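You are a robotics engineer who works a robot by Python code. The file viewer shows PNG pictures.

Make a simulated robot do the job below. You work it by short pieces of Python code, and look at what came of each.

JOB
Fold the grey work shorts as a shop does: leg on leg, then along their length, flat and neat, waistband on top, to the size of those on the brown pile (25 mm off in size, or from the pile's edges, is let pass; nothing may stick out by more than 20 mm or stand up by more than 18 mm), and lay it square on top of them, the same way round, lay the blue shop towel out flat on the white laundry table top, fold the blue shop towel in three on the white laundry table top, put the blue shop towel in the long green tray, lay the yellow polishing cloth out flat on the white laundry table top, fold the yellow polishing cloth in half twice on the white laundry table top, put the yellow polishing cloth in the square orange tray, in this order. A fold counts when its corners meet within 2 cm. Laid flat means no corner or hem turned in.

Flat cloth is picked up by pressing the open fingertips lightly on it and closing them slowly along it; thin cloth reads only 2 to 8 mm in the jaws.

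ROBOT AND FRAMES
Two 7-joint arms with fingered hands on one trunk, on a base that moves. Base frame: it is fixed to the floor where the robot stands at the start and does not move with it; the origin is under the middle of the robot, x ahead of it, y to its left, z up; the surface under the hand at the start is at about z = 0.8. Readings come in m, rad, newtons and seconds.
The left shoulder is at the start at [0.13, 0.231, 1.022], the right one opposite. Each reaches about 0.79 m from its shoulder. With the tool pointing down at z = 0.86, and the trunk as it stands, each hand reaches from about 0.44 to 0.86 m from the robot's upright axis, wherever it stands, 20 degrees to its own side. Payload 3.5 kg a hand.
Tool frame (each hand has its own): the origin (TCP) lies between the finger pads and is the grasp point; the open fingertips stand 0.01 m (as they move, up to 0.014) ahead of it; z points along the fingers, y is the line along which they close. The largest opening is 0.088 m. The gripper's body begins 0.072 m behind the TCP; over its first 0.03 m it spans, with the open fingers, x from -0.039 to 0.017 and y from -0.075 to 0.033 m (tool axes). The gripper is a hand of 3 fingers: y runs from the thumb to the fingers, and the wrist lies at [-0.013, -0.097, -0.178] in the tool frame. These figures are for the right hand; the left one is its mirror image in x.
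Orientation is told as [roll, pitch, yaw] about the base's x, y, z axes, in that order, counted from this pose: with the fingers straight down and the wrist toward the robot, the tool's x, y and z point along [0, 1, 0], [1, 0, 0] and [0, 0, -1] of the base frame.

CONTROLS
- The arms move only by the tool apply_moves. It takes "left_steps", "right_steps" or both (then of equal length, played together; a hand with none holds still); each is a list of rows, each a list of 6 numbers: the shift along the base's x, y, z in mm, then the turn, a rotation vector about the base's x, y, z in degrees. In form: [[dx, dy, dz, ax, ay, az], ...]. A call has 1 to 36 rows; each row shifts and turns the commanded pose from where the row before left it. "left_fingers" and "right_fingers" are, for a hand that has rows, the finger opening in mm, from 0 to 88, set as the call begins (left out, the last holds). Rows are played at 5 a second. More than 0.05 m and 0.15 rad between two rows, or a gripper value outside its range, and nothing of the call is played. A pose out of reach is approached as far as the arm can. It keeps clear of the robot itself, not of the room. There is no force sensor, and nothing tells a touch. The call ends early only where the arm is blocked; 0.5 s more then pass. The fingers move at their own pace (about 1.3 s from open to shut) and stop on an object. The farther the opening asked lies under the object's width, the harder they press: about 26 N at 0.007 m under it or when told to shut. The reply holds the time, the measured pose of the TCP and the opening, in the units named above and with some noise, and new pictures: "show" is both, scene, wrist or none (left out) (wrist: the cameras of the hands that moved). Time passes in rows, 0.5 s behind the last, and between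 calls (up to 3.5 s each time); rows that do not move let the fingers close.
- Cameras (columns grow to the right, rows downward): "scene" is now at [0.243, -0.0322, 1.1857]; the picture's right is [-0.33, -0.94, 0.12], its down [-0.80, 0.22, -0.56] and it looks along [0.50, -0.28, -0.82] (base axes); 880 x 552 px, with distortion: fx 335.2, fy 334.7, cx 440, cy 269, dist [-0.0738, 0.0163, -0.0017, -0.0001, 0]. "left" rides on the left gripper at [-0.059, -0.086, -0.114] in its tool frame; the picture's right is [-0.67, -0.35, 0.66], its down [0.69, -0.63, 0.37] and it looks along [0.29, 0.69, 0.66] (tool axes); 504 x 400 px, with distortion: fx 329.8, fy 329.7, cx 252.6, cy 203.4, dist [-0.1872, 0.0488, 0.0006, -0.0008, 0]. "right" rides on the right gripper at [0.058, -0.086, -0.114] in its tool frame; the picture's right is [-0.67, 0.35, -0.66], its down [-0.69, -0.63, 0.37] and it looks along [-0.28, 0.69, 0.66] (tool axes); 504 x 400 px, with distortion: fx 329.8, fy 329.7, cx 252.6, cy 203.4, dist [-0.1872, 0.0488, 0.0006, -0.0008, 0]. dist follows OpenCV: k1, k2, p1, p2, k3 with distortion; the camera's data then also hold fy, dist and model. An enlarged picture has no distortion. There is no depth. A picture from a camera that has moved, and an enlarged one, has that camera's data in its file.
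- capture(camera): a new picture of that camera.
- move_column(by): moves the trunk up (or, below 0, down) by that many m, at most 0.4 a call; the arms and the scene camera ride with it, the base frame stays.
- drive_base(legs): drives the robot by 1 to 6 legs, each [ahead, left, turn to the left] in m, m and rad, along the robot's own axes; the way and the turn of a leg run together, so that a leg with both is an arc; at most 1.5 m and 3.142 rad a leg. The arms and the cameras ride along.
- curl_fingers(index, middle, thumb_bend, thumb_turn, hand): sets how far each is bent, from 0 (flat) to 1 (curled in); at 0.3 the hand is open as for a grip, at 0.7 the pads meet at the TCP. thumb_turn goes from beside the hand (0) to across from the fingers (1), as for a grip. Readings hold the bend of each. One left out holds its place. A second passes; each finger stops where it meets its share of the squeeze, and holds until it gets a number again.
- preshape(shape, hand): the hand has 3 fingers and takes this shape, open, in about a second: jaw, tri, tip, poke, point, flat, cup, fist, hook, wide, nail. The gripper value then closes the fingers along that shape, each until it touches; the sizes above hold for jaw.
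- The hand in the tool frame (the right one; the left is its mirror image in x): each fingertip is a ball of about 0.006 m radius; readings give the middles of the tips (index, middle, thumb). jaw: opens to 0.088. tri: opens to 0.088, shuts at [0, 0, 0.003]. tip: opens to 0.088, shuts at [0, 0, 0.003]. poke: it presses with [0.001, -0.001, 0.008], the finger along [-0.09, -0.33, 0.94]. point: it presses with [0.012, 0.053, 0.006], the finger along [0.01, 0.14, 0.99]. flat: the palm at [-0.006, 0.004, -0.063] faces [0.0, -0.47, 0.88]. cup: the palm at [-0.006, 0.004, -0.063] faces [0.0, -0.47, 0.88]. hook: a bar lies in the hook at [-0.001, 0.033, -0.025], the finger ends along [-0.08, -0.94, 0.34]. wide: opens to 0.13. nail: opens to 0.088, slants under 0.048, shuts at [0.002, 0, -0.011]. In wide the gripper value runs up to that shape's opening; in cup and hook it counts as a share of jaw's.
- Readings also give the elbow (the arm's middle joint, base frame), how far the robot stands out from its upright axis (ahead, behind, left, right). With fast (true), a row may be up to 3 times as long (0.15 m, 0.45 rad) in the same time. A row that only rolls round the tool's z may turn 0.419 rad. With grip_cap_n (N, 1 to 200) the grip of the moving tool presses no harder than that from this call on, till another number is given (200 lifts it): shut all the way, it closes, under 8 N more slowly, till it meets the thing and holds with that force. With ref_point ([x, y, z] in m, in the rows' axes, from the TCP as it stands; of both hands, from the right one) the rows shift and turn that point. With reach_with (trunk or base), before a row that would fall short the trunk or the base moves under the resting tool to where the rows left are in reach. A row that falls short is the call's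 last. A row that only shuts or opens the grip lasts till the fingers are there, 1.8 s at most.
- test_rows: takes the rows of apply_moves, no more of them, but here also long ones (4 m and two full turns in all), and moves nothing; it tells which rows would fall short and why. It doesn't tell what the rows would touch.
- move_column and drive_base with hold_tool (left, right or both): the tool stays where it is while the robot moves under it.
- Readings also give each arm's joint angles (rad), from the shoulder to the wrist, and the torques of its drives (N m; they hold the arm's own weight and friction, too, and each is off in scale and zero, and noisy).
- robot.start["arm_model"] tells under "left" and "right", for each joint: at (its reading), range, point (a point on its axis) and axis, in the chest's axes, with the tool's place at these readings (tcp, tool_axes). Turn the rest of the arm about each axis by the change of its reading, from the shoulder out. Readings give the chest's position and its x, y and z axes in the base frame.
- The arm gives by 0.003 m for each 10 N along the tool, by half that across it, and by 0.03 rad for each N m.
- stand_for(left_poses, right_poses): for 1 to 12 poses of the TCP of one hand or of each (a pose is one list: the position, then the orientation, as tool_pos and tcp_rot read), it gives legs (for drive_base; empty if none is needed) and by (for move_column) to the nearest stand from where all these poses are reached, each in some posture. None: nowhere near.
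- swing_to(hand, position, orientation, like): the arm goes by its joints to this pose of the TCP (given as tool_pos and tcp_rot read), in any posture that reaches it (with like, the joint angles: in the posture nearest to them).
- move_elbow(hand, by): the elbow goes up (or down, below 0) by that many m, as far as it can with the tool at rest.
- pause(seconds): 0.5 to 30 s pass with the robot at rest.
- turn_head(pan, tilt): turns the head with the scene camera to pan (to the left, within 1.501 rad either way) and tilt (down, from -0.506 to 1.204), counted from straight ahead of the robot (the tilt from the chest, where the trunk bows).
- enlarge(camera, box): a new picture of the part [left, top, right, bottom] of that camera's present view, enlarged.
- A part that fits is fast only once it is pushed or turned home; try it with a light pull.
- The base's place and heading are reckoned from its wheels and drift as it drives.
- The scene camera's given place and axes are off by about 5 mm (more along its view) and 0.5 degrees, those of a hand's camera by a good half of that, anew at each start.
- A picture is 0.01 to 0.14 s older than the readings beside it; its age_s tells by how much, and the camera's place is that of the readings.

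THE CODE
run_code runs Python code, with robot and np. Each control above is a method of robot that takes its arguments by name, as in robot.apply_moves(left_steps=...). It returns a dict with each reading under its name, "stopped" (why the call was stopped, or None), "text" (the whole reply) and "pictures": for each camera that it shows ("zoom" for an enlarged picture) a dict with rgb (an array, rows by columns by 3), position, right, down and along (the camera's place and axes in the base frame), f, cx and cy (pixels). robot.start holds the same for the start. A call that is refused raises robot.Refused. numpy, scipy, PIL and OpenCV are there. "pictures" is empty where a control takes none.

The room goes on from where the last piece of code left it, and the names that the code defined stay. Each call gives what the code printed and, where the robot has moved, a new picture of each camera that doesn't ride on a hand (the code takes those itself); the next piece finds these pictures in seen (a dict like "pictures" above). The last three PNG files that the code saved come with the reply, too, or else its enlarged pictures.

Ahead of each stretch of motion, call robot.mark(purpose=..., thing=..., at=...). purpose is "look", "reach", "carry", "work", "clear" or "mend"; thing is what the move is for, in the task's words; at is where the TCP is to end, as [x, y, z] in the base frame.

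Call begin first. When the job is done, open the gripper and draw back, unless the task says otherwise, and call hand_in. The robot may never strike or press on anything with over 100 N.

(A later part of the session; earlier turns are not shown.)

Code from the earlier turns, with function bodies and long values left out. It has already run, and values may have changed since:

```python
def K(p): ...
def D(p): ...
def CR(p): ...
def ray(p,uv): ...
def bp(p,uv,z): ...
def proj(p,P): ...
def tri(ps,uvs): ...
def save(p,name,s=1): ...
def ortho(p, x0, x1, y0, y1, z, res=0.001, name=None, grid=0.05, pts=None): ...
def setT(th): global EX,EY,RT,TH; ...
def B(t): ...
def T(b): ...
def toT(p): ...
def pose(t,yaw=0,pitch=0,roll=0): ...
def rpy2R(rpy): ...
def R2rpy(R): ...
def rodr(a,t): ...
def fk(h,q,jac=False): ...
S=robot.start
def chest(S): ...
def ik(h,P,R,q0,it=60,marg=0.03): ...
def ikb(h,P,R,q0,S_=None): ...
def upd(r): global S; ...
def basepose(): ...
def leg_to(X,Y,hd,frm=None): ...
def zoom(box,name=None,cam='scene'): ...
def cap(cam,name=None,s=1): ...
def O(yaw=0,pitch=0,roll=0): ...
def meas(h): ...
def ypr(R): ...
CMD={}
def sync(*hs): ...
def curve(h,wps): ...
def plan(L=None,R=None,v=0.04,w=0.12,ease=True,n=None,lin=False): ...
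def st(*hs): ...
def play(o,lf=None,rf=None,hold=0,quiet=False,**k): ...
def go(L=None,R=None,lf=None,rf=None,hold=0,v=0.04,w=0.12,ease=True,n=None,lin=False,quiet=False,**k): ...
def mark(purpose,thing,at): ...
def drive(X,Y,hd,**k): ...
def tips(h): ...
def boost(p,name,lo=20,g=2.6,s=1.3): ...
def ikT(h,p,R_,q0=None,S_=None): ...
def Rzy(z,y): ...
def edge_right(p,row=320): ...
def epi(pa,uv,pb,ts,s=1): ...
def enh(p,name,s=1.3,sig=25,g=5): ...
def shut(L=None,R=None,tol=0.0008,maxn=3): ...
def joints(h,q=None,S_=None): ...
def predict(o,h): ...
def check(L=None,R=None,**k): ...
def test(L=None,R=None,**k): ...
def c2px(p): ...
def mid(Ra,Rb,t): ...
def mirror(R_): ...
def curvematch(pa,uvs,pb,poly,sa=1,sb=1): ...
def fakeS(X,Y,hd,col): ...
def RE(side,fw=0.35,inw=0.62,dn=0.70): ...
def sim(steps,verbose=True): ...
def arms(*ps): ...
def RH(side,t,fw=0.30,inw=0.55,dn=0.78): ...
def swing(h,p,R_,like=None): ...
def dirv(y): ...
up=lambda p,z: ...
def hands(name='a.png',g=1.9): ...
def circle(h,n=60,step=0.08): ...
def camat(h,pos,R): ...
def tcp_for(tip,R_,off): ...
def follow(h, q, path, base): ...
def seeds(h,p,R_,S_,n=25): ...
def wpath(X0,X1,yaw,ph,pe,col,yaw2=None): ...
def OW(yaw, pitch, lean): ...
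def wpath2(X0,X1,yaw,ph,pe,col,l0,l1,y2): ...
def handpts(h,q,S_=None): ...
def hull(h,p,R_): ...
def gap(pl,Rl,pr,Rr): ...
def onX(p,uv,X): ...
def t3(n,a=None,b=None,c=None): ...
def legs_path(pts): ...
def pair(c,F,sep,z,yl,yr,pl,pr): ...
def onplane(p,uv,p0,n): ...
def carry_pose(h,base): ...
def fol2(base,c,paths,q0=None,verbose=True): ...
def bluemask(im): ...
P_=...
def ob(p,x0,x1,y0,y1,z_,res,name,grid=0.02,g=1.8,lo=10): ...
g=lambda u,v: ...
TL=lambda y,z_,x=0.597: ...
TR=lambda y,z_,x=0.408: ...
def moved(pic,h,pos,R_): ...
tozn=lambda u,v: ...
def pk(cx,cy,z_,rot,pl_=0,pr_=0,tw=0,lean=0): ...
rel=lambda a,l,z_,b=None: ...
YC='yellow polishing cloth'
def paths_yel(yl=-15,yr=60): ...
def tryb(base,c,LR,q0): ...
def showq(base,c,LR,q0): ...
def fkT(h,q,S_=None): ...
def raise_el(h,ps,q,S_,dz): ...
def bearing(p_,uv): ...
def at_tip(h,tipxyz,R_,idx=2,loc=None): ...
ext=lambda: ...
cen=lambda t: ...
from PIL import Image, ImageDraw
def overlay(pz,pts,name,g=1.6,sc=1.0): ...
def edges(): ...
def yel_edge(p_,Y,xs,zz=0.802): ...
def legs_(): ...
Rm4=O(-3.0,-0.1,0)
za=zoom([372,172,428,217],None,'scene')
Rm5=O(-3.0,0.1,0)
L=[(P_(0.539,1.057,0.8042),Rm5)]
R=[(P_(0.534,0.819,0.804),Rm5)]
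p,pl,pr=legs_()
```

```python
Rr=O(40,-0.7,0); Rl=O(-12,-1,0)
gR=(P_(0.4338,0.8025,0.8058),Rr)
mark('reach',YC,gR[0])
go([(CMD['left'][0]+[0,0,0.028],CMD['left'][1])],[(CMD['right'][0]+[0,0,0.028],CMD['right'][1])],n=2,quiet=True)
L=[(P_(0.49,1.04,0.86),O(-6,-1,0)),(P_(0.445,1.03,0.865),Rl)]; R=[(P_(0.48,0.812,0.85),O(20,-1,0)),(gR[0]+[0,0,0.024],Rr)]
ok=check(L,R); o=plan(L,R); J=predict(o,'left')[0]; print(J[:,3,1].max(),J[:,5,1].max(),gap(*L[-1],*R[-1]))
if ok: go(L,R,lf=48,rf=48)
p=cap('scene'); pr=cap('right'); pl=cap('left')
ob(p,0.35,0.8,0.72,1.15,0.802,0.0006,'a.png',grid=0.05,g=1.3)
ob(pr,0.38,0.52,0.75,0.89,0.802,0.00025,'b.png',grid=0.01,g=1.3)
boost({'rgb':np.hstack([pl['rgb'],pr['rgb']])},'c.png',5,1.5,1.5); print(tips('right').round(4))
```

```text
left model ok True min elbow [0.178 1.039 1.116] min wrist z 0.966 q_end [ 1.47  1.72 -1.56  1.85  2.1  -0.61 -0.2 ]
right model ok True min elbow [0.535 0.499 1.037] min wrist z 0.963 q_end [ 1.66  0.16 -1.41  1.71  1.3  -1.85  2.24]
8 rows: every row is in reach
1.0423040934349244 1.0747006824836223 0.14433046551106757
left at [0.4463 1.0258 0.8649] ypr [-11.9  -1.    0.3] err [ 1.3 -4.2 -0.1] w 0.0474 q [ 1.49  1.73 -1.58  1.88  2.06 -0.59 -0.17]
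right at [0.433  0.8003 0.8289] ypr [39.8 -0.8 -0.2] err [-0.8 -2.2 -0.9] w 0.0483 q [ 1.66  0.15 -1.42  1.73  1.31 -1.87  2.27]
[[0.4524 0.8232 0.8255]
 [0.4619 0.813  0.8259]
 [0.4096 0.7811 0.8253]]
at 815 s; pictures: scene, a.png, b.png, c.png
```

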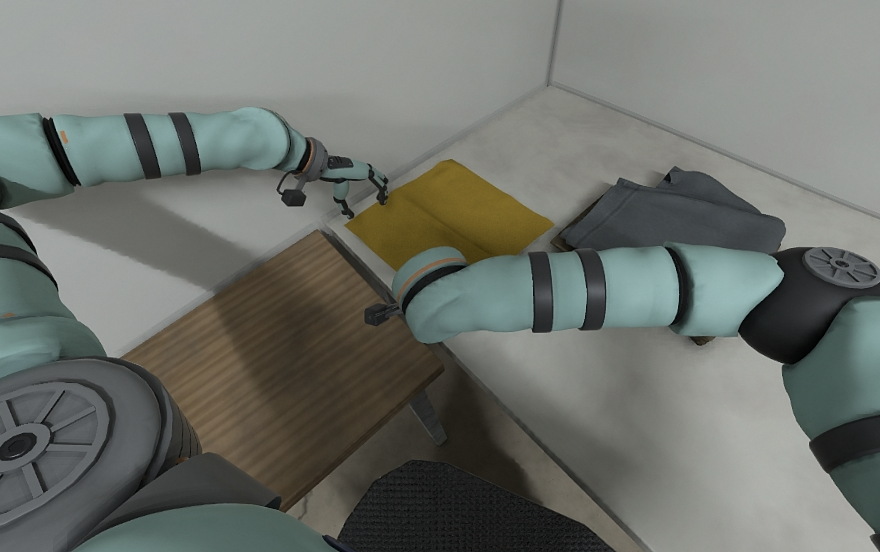

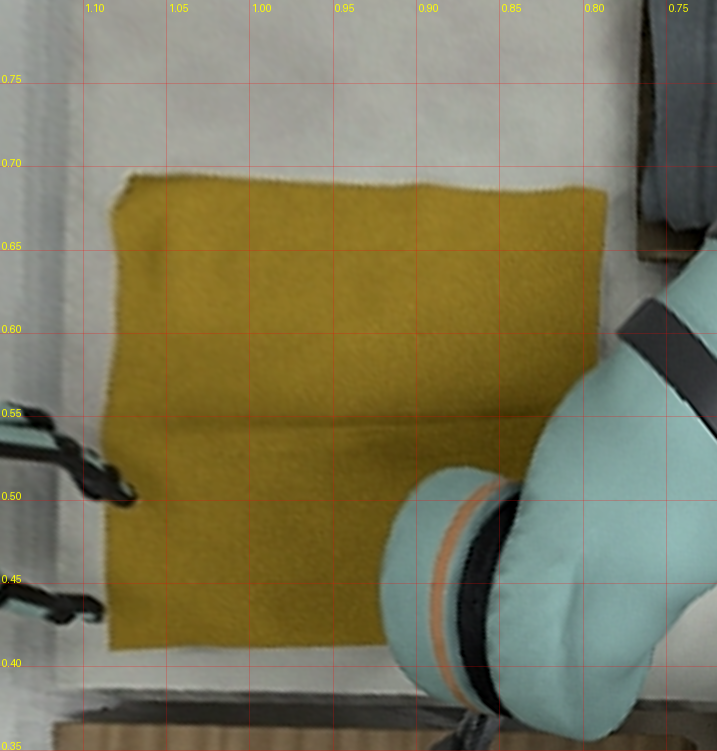

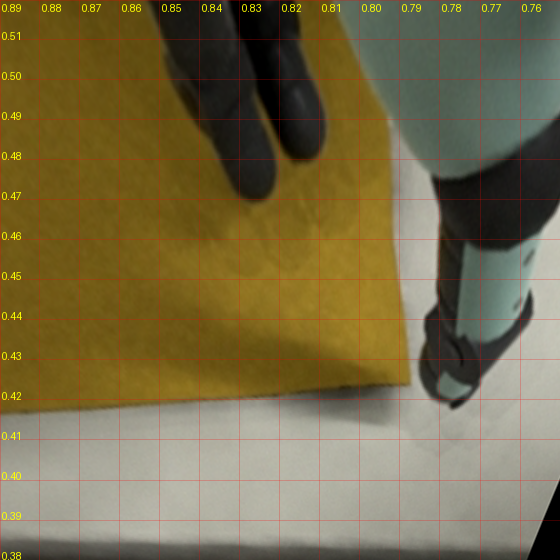

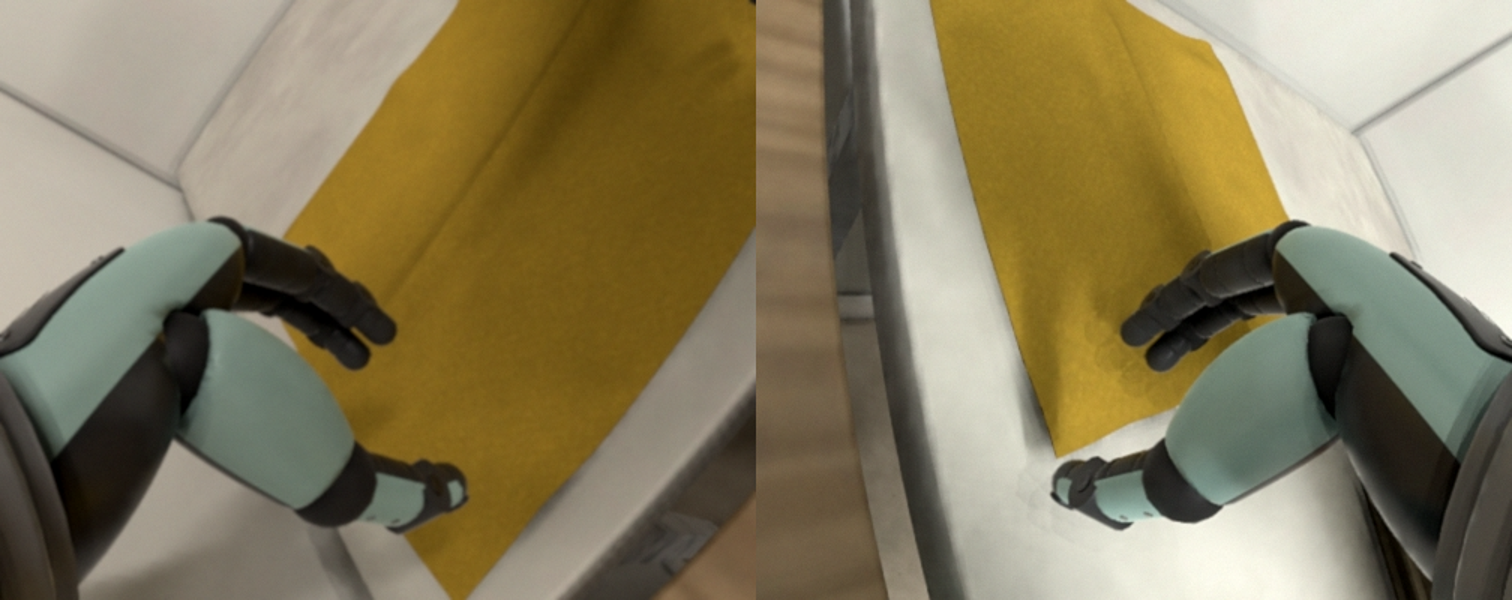

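```python
zt=zoom([165,255,245,335],None,'right'); boost(zt,'a.png',5,1.7,1.6)
c=np.array(p['position']); 
for hgt in (0.802,0.805,0.808,0.811,0.814):
    Xs=c+(P_(0.419,0.7885,0.802)-c)*(c[2]-hgt)/(c[2]-0.802)
    c2=np.array(pr['position']); Xr=c2+(P_(0.424,0.7875,0.802)-c2)*(c2[2]-hgt)/(c2[2]-0.802)
    print(hgt,Xs.round(4),Xr.round(4))
overlay(zt,tips('right'),'b.png',1.7,1.6)
print(proj(pl,P_(0.417,0.787,0.808)))
```

```text
0.802 [0.419  0.7885 0.802 ] [0.424  0.7875 0.802 ]
0.805 [0.4181 0.7873 0.805 ] [0.4219 0.7875 0.805 ]
0.808 [0.4171 0.786  0.808 ] [0.4199 0.7876 0.808 ]
0.811 [0.4162 0.7848 0.811 ] [0.4178 0.7876 0.811 ]
0.814 [0.4153 0.7835 0.814 ] [0.4157 0.7877 0.814 ]
[683.6904 -74.3629]
at 815 s; pictures: a.png, b.png
```

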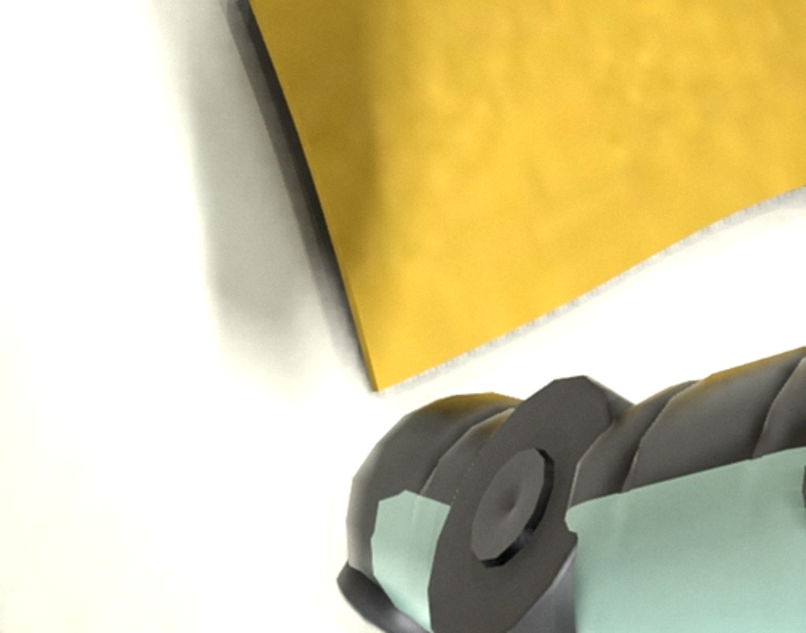

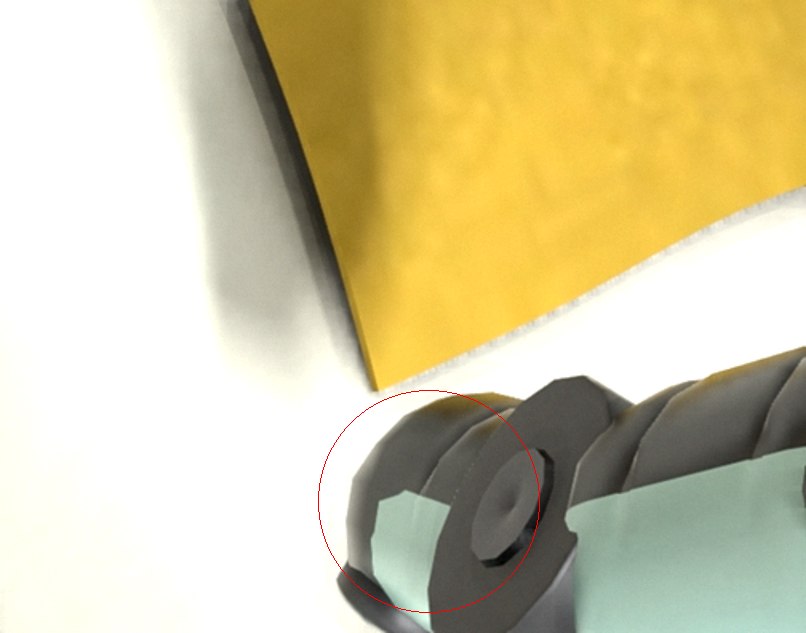

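```python
go(R=[(P_(0.4352,0.8035,0.8048),Rr)],n=3,hold=1); print(tips('right').round(4))
z_a=zoom([104,170,334,380],None,'right')
go(R=[CMD['right']],rf=0,hold=4,quiet=True); shut(R=1); print(tips('right').round(4))
z_b=zoom([104,170,334,380],None,'right'); boost({'rgb':np.hstack([z_a['rgb'],z_b['rgb']])},'a.png',5,1.6,1.4)
p=cap('scene'); ob(p,0.35,0.8,0.72,1.15,0.802,0.0006,'b.png',grid=0.05,g=1.3)
```

```text
right at [0.4349 0.8    0.8097] ypr [39.8 -0.9 -0.1] err [-0.3 -3.5  4.9] w 0.0483 q [ 1.62  0.14 -1.44  1.7   1.25 -1.83  2.24]
[[0.4543 0.8229 0.8064]
 [0.4642 0.8129 0.8073]
 [0.4115 0.7807 0.8071]]
right at [0.4331 0.7985 0.8091] ypr [39.8 -0.6 -0.1] err [-2.1 -5.   4.3] w 0.0001 q [ 1.62  0.14 -1.44  1.7   1.25 -1.83  2.24]
[[[0.0041, -0.0062, -0.0005], [-0.0095, -0.0054, 0.001], [-0.0007, -0.0143, 0.0009]]]
[[0.4257 0.7977 0.8095]
 [0.435  0.7878 0.8081]
 [0.4226 0.7888 0.8081]]
at 819 s; pictures: scene, a.png, b.png
```

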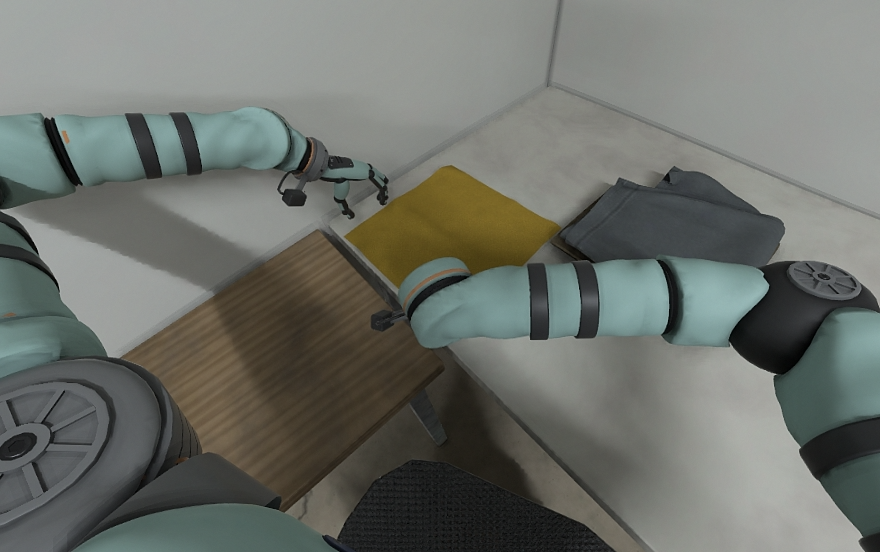

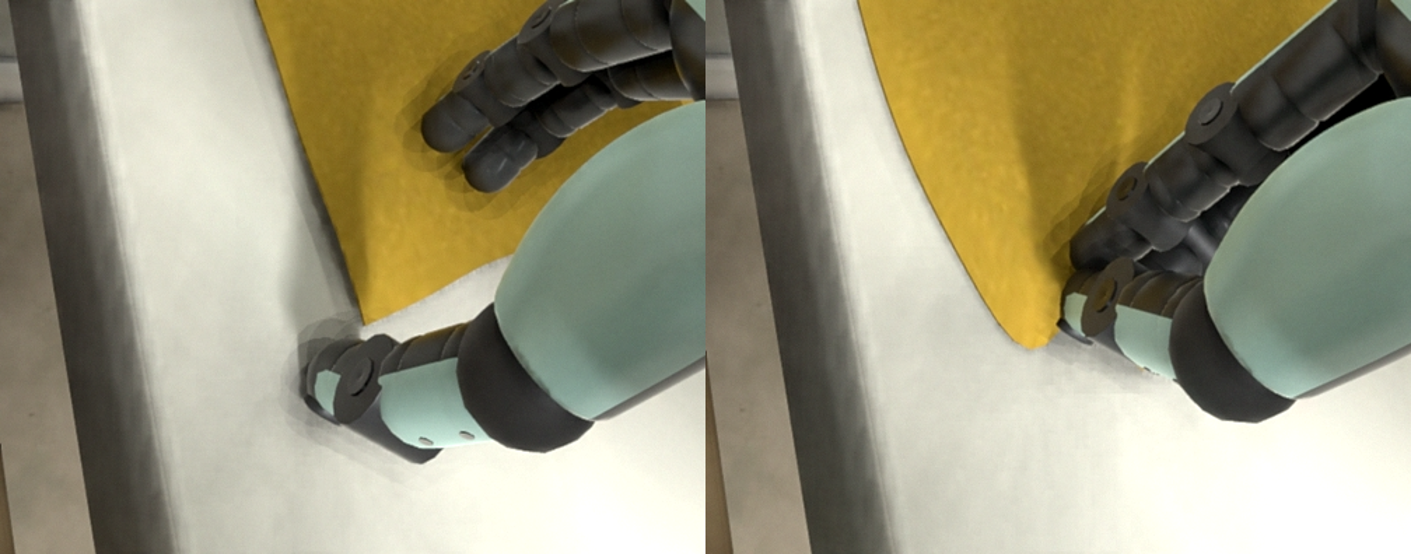

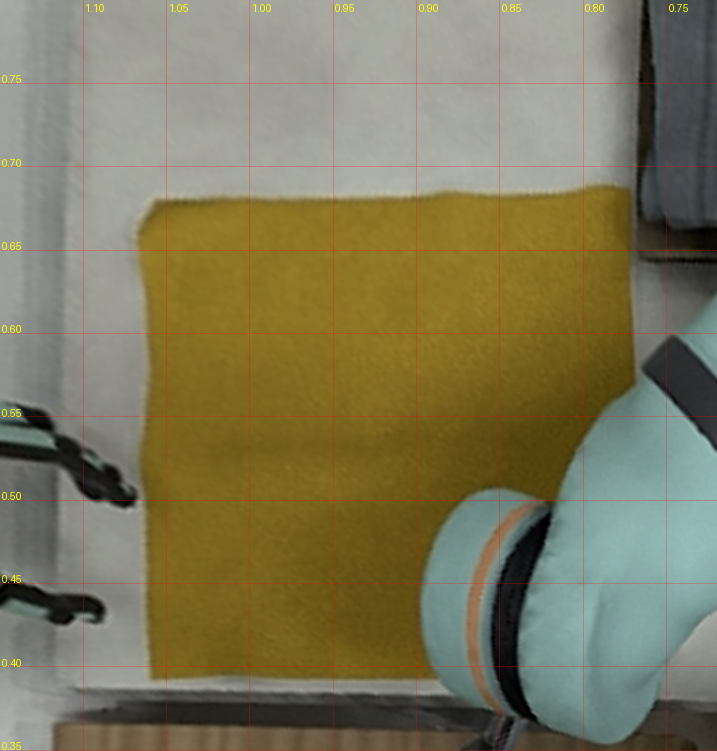

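```python
zt=zoom([315,205,385,265],None,'scene'); ob(zt,0.35,0.46,1.0,1.12,0.802,0.0002,'b.png',grid=0.01,g=1.4)
Rl=O(-20,-2,6); gL=(P_(0.4105,1.053,0.8058),Rl)
print(hull('left',*gL)[:,1].max())
mark('reach',YC,gL[0])
L=[(gL[0]+[0,0,0.022],Rl)]
ok=check(L); o=plan(L); J=predict(o,'left')[0]; print(J[:,3,1].max(),J[:,5,1].max())
if ok and J[:,3,1].max()<1.065: go(L,n=4)
pl=cap('left'); ob(pl,0.35,0.48,0.99,1.12,0.802,0.0002,'a.png',grid=0.01,g=1.8); print(tips('left').round(4),T(S['left_elbow']))
```

```text
1.1316113056179133
left model ok True min elbow [0.066 1.036 1.144] min wrist z 0.96 q_end [ 1.32  1.76 -1.56  1.83  2.29 -0.48 -0.7 ]
2 rows: every row is in reach
1.036820586437699 1.0825946907921353
left at [0.4107 1.0489 0.8273] ypr [-20.1  -2.    6.1] err [ 0.2 -4.1 -0.5] w 0.0474 q [ 1.31  1.78 -1.55  1.87  2.26 -0.46 -0.68]
[[0.4365 1.0346 0.8252]
 [0.4426 1.0469 0.8262]
 [0.3816 1.0603 0.8241]] [0.0656 1.0337 1.149 ]
at 822 s; pictures: scene, b.png, a.png
```

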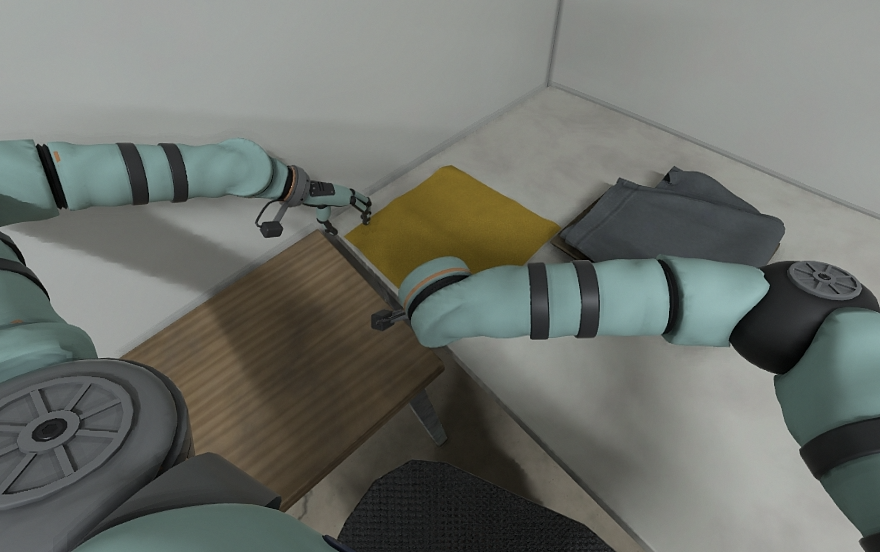

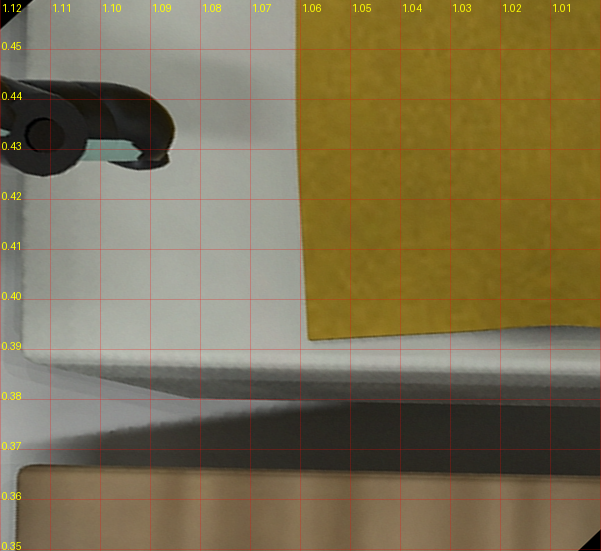

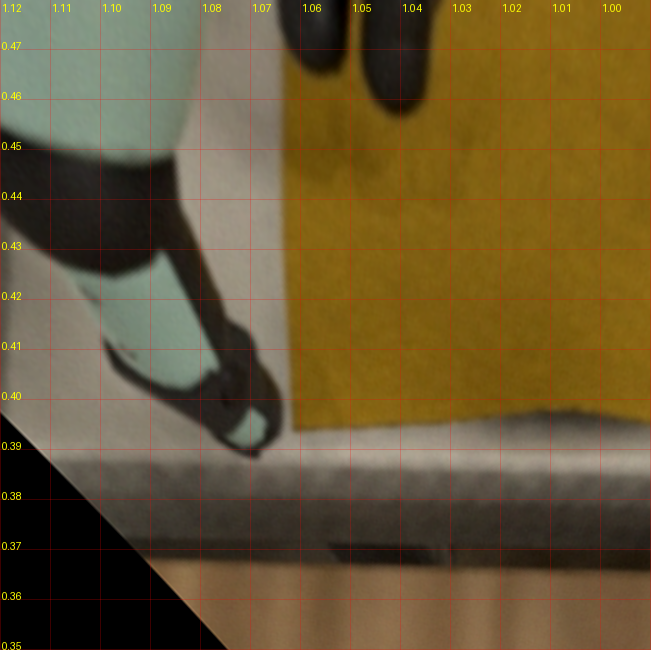

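```python
go([(P_(0.4118,1.0528,0.806),O(-20,-1.6,6))],n=3,hold=1); print(tips('left').round(4))
z_a=zoom([170,170,400,380],None,'left')
go([CMD['left']],lf=0,hold=4,quiet=True); shut(L=1); print(tips('left').round(4))
z_b=zoom([170,170,400,380],None,'left'); boost({'rgb':np.hstack([z_a['rgb'],z_b['rgb']])},'a.png',5,1.9,1.4)
zt=zoom([300,190,390,265],None,'scene'); boost(zt,'b.png',5,1.8,1.2)
```

```text
left at [0.4149 1.0489 0.81  ] ypr [-20.1  -1.9   6.4] err [ 3.1 -3.9  4. ] w 0.0469 q [ 1.27  1.73 -1.56  1.84  2.25 -0.42 -0.72]
[[0.4402 1.0342 0.8082]
 [0.4468 1.0468 0.8089]
 [0.3858 1.0603 0.8068]]
left at [0.4122 1.0493 0.8078] ypr [-20.   -1.2   6.3] err [ 0.4 -3.5  1.8] w 0.0074 q [ 1.29  1.73 -1.57  1.83  2.22 -0.43 -0.68]
[[[-0.0048, 0.0042, 0.0003], [0.0097, -0.0073, 0.0001], [-0.0023, -0.0055, -0.0007]]]
[[0.4145 1.0434 0.8071]
 [0.4086 1.0609 0.8086]
 [0.4062 1.049  0.8081]]
at 826 s; pictures: scene, a.png, b.png
```

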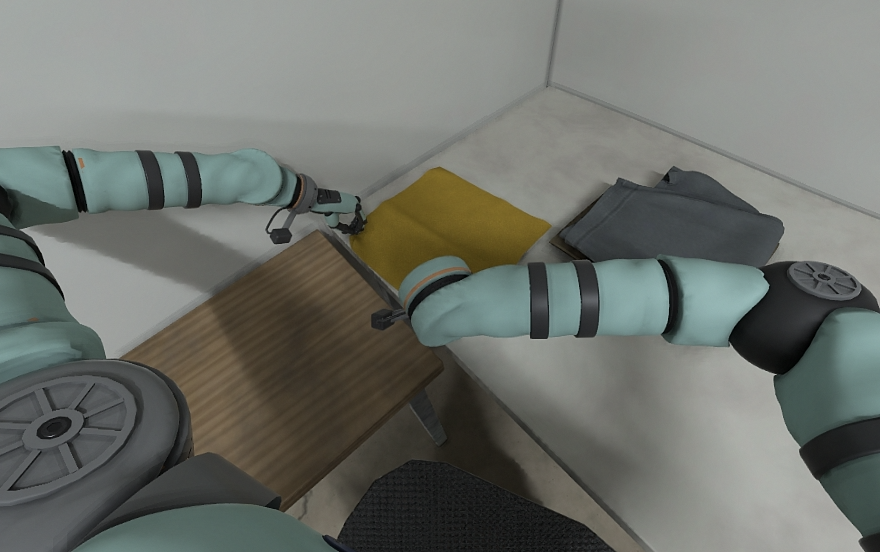

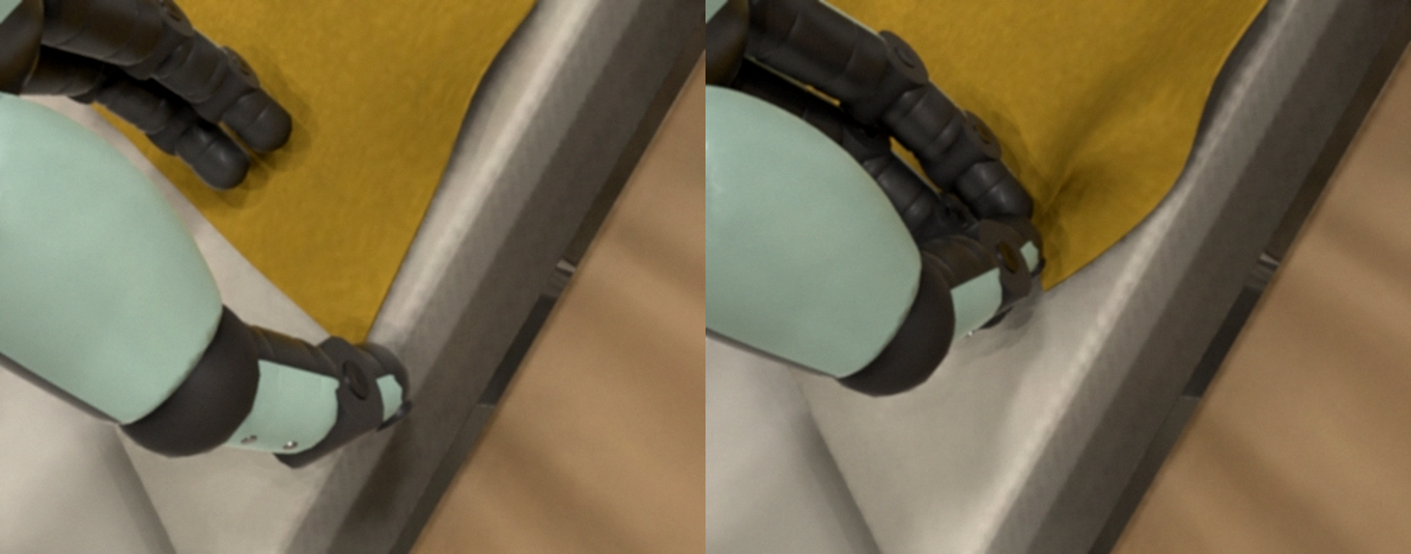

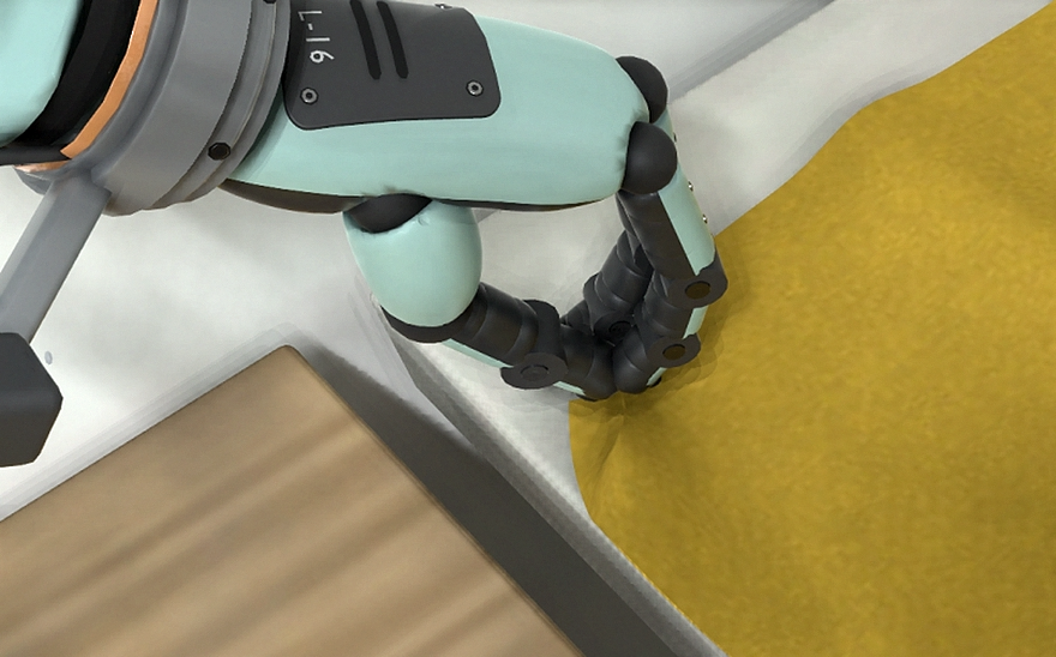

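```python
mark('work',YC,P_(0.35,0.155,0.84))
L=[(P_(0.418,1.046,0.845),O(-14,-4,4))]; R=[(P_(0.437,0.803,0.845),O(36,-4,0))]
go(L,R,n=4)
a,b=hands('a.png',1.7); pl=cap('left');pr=cap('right'); boost({'rgb':np.hstack([pl['rgb'],pr['rgb']])},'c.png',5,1.5,1.5)
zt=zoom([300,170,400,265],None,'scene'); boost(zt,'b.png',5,1.8,1.2); print(S['left_fingertips'],S['right_fingertips'])
```

```text
left at [0.4211 1.0452 0.8461] ypr [-14.2  -4.1   4.2] err [ 3.1 -0.8  1.1] w 0.0 q [ 1.35  1.8  -1.55  1.91  2.13 -0.44 -0.45]
right at [0.4381 0.7999 0.8448] ypr [36.1 -4.  -0.1] err [ 1.1 -3.1 -0.2] w 0.0001 q [ 1.7   0.15 -1.41  1.75  1.34 -1.97  2.39]
[[-0.0052, 0.0056, 0.0035], [0.0092, -0.0004, 0.002], [-0.0008, -0.0019, 0.002]] [[0.0041, -0.0062, -0.0005], [-0.0094, -0.0061, 0.0011], [-0.0016, -0.0107, 0.0009]]
at 828 s; pictures: scene, a.png, c.png, b.png
```

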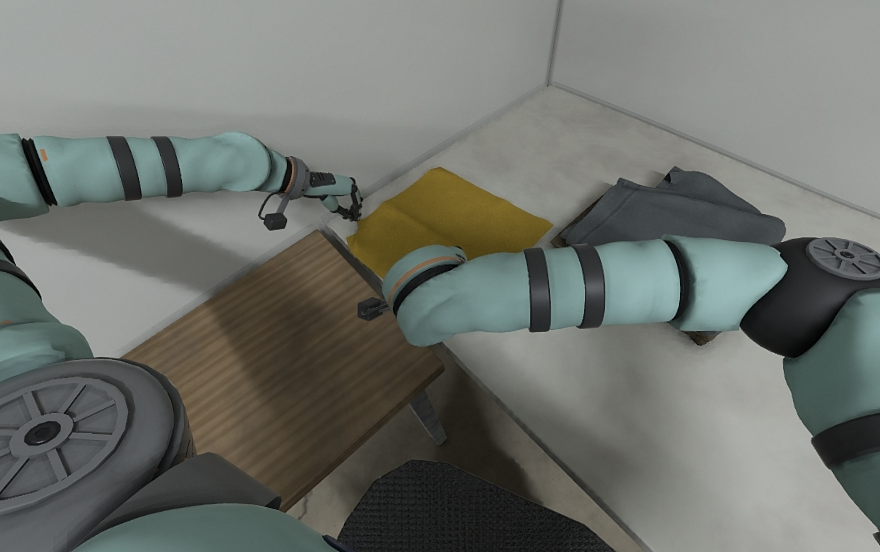

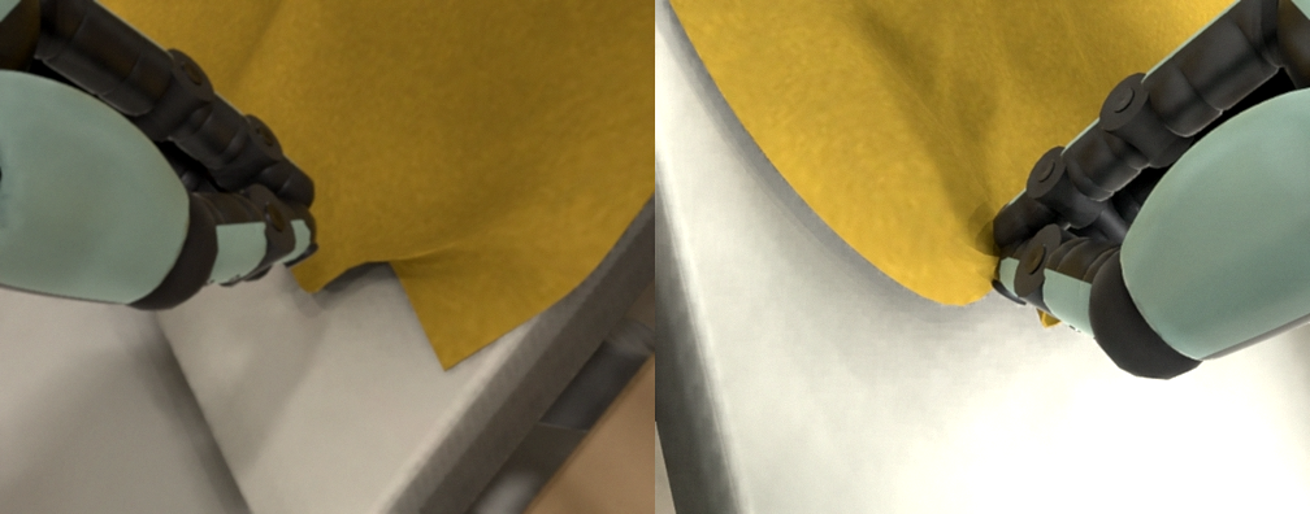

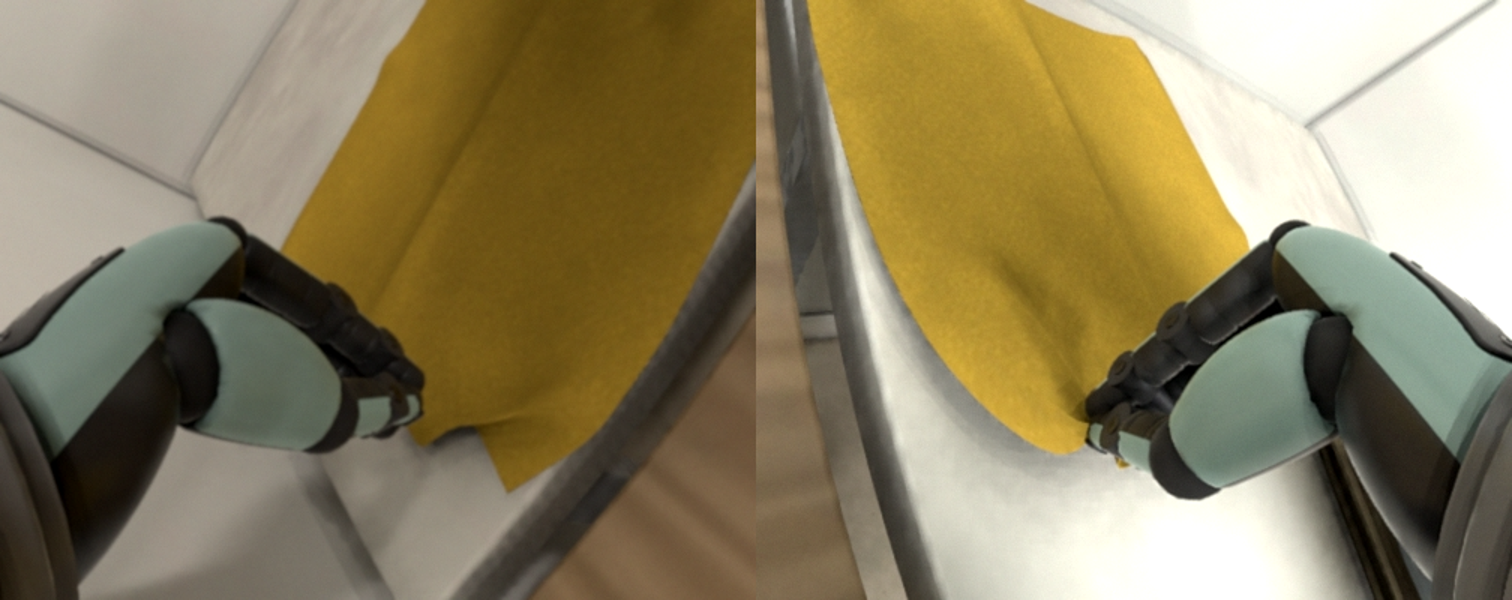

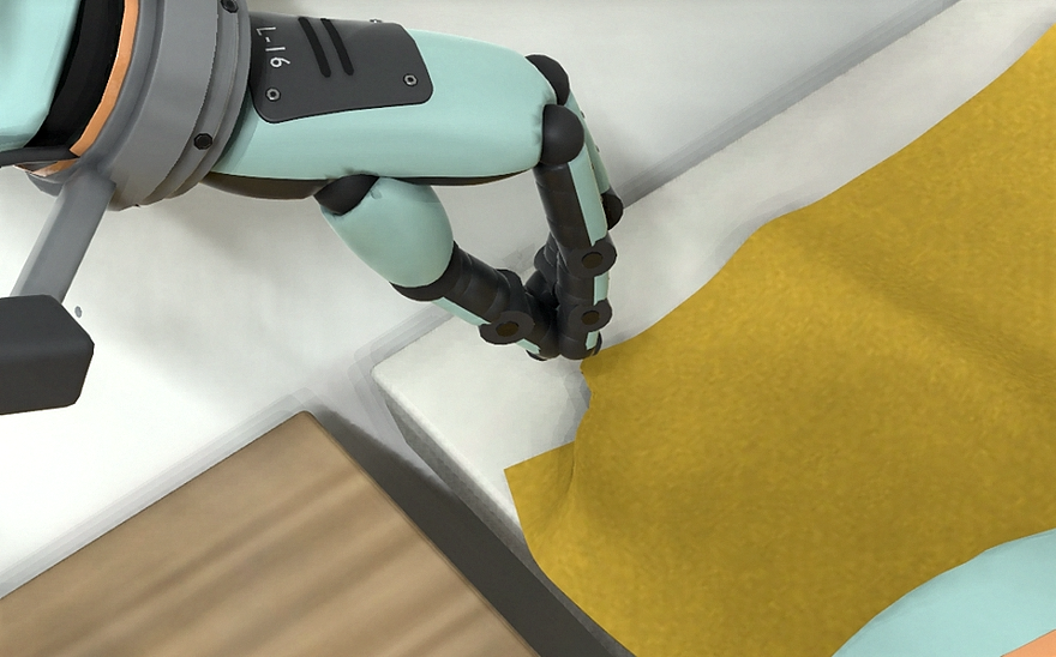

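```python
zl=zoom([255,245,385,345],None,'left'); boost(zl,'a.png',5,2.0,1.6)
zs=zoom([335,215,385,260],None,'scene'); boost(zs,'b.png',5,1.9,1.2)
ob(zs,0.36,0.48,0.97,1.09,0.802,0.0002,'t1.png',grid=0.01,g=1.6); ob(zl,0.36,0.48,0.97,1.09,0.802,0.0002,'t2.png',grid=0.01,g=1.9)
Image.fromarray(np.hstack([np.array(Image.open('t1.png').convert('RGB')),np.array(Image.open('t2.png').convert('RGB'))])).save('c.png')
boost(zl,'a.png',5,2.0,1.6); boost(zs,'b.png',5,1.9,1.2)
print(zl['position'])
```

```text
[0.3132 1.0026 0.9491]
at 828 s; pictures: c.png, a.png, b.png
```

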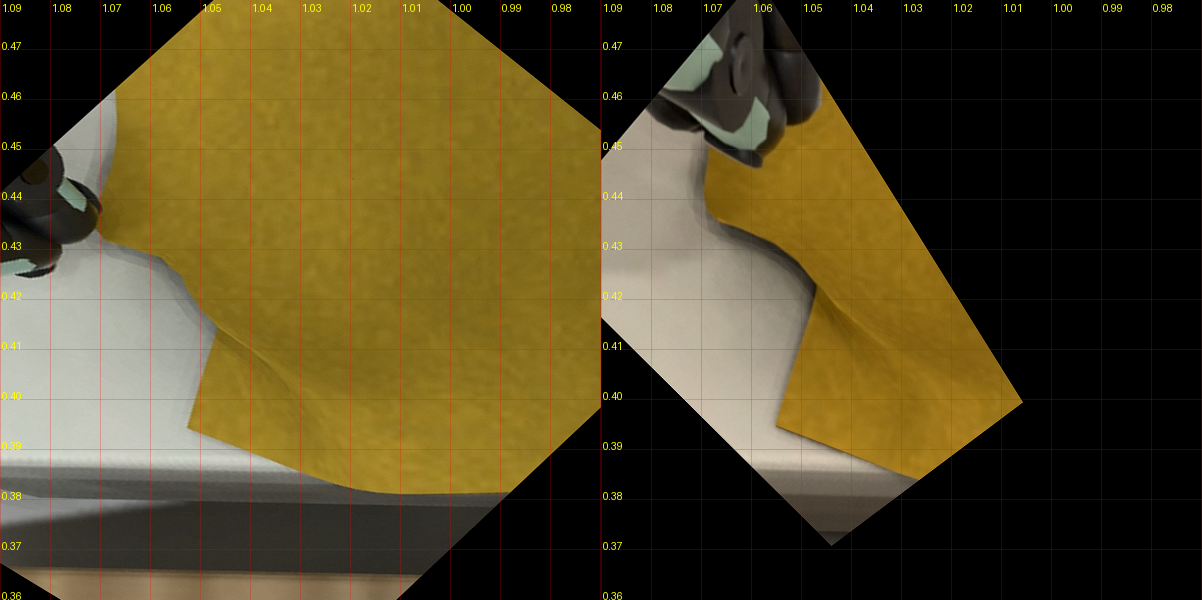

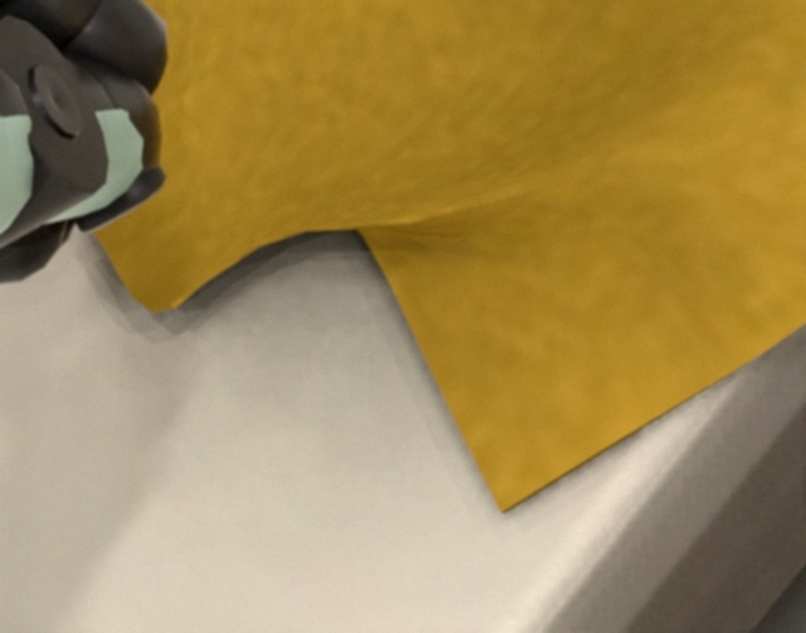

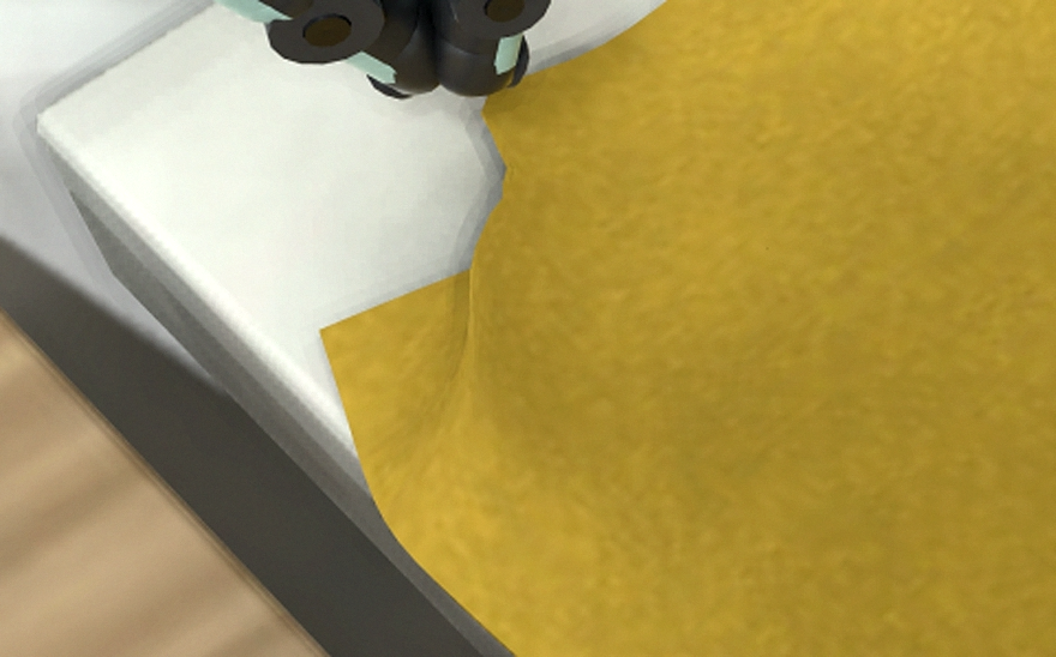

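```python
print(T(np.zeros(3)))
mark('carry',YC,P_(0.33,0.2,1.2))
Rend=(rel(0.47,0.03,1.21),O(45,-22,0)); Lend=(rel(0.47,0.36,1.02),O(-15,-15,0)); print(Rend[0],Lend[0])
L=[(P_(0.415,1.04,0.93),O(-12,-8,2)),Lend]; R=[(P_(0.475,0.81,0.98),O(40,-12,0)),(P_(0.52,0.78,1.13),O(43,-20,0)),Rend]
L=[(P_(0.415,1.04,0.92),O(-12,-8,2)),(P_(0.41,1.02,0.98),O(-14,-12,0)),Lend]
ok=check(L,R,v=0.032); o=plan(L,R,v=0.032); J=predict(o,'left')[0]; print(J[:,3,1].max(),J[:,5,1].max())
print(min(gap(a,b.as_matrix(),c,d.as_matrix()) for a,b,c,d in zip(o['left'][1],o['left'][2],o['right'][1],o['right'][2])))
print(predict(o,'right')[0][-1].round(2))
```

```text
[0. 0. 0.]
[0.541  0.6992 1.21  ] [0.4095 1.0019 1.02  ]
left model ok True min elbow [0.061 1.035 1.15 ] min wrist z 0.975 q_end [ 1.57  2.06 -1.35  2.05  2.52 -0.73 -0.39]
right model ok True min elbow [0.533 0.504 1.045] min wrist z 0.974 q_end [ 2.04  0.77 -0.82  1.93  1.8  -2.03  1.86]
14 rows: every row is in reach
1.035125888234911 1.0733240575080116
0.1532610946602989
[[0.26 0.36 1.08]
 [0.3  0.32 1.1 ]
 [0.39 0.32 1.13]
 [0.58 0.36 1.22]
 [0.55 0.44 1.27]
 [0.44 0.58 1.34]
 [0.47 0.61 1.31]]
at 828 s; pictures: scene
```

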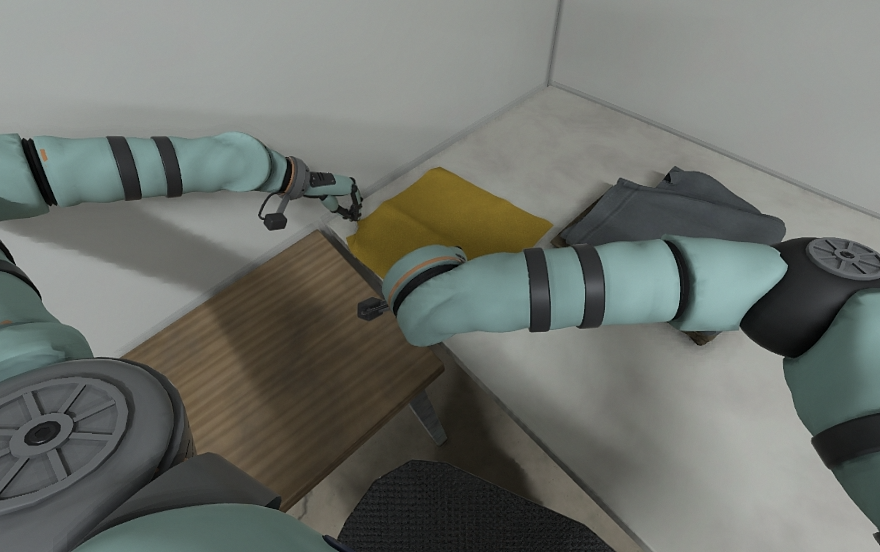

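```python
Rend=(rel(0.455,0.035,1.21),O(45,-22,0))
R=[(P_(0.475,0.81,0.98),O(40,-12,0)),(P_(0.51,0.78,1.13),O(43,-20,0)),Rend]
if check(L,R,v=0.032): go(L,R,v=0.032,lf=44)
r=upd(robot.turn_head(pan=0.1,tilt=0.7))
```

```text
left model ok True min elbow [0.061 1.035 1.15 ] min wrist z 0.975 q_end [ 1.57  2.06 -1.35  2.05  2.52 -0.73 -0.39]
right model ok True min elbow [0.533 0.504 1.045] min wrist z 0.974 q_end [ 2.07  0.77 -0.83  1.96  1.84 -2.06  1.92]
14 rows: every row is in reach
left at [0.4112 0.9984 1.0203] ypr [-15.1 -15.   -0.1] err [ 1.7 -3.5  0.3] w 0.0423 q [ 1.6   2.07 -1.38  2.06  2.52 -0.73 -0.39]
right at [0.5251 0.6956 1.211 ] ypr [ 44.8 -21.9   0.1] err [-0.1 -2.2  1. ] w 0.0001 q [ 2.08  0.77 -0.83  1.97  1.85 -2.07  1.94]
at 833 s; pictures: scene
```

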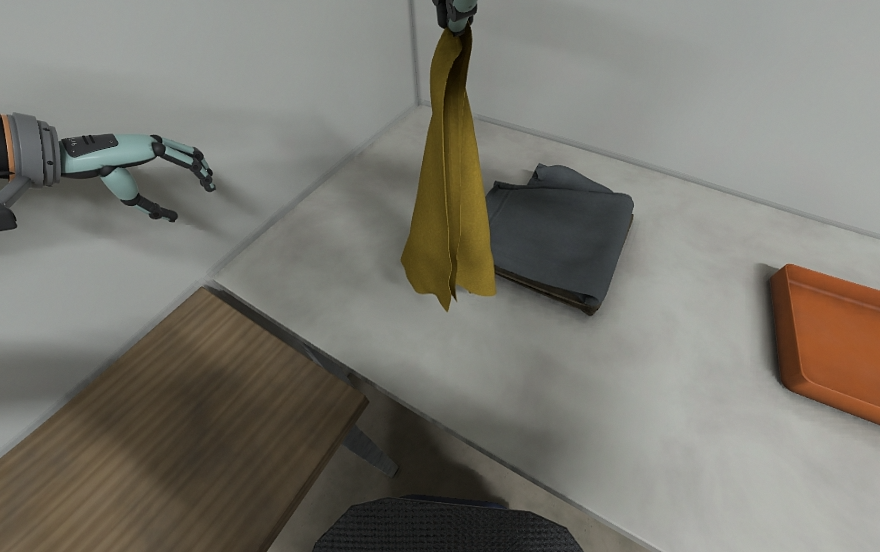

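```python
print(np.round(leg_to(-0.10,0.20,0),3))
drive(-0.10,0.20,0); st()
p=cap('scene'); pl=cap('left'); pr=cap('right'); boost({'rgb':np.hstack([pl['rgb'],pr['rgb']])},'c.png',5,1.3,1.5)
```

```text
[-0.277 -0.235 -0.41 ]
base [-0.11   0.198 -0.136]
left at [0.3616 0.551  1.019 ] ypr [-38.8 -15.1  -0.2] err [0. 0. 0.] w 0.0423 q [ 1.6   2.07 -1.38  2.06  2.52 -0.73 -0.39]
right at [0.344  0.2288 1.2096] ypr [ 21.2 -21.8   0.1] err [0. 0. 0.] w 0.0001 q [ 2.08  0.77 -0.83  1.97  1.85 -2.07  1.94]
at 840 s; pictures: scene, c.png
```

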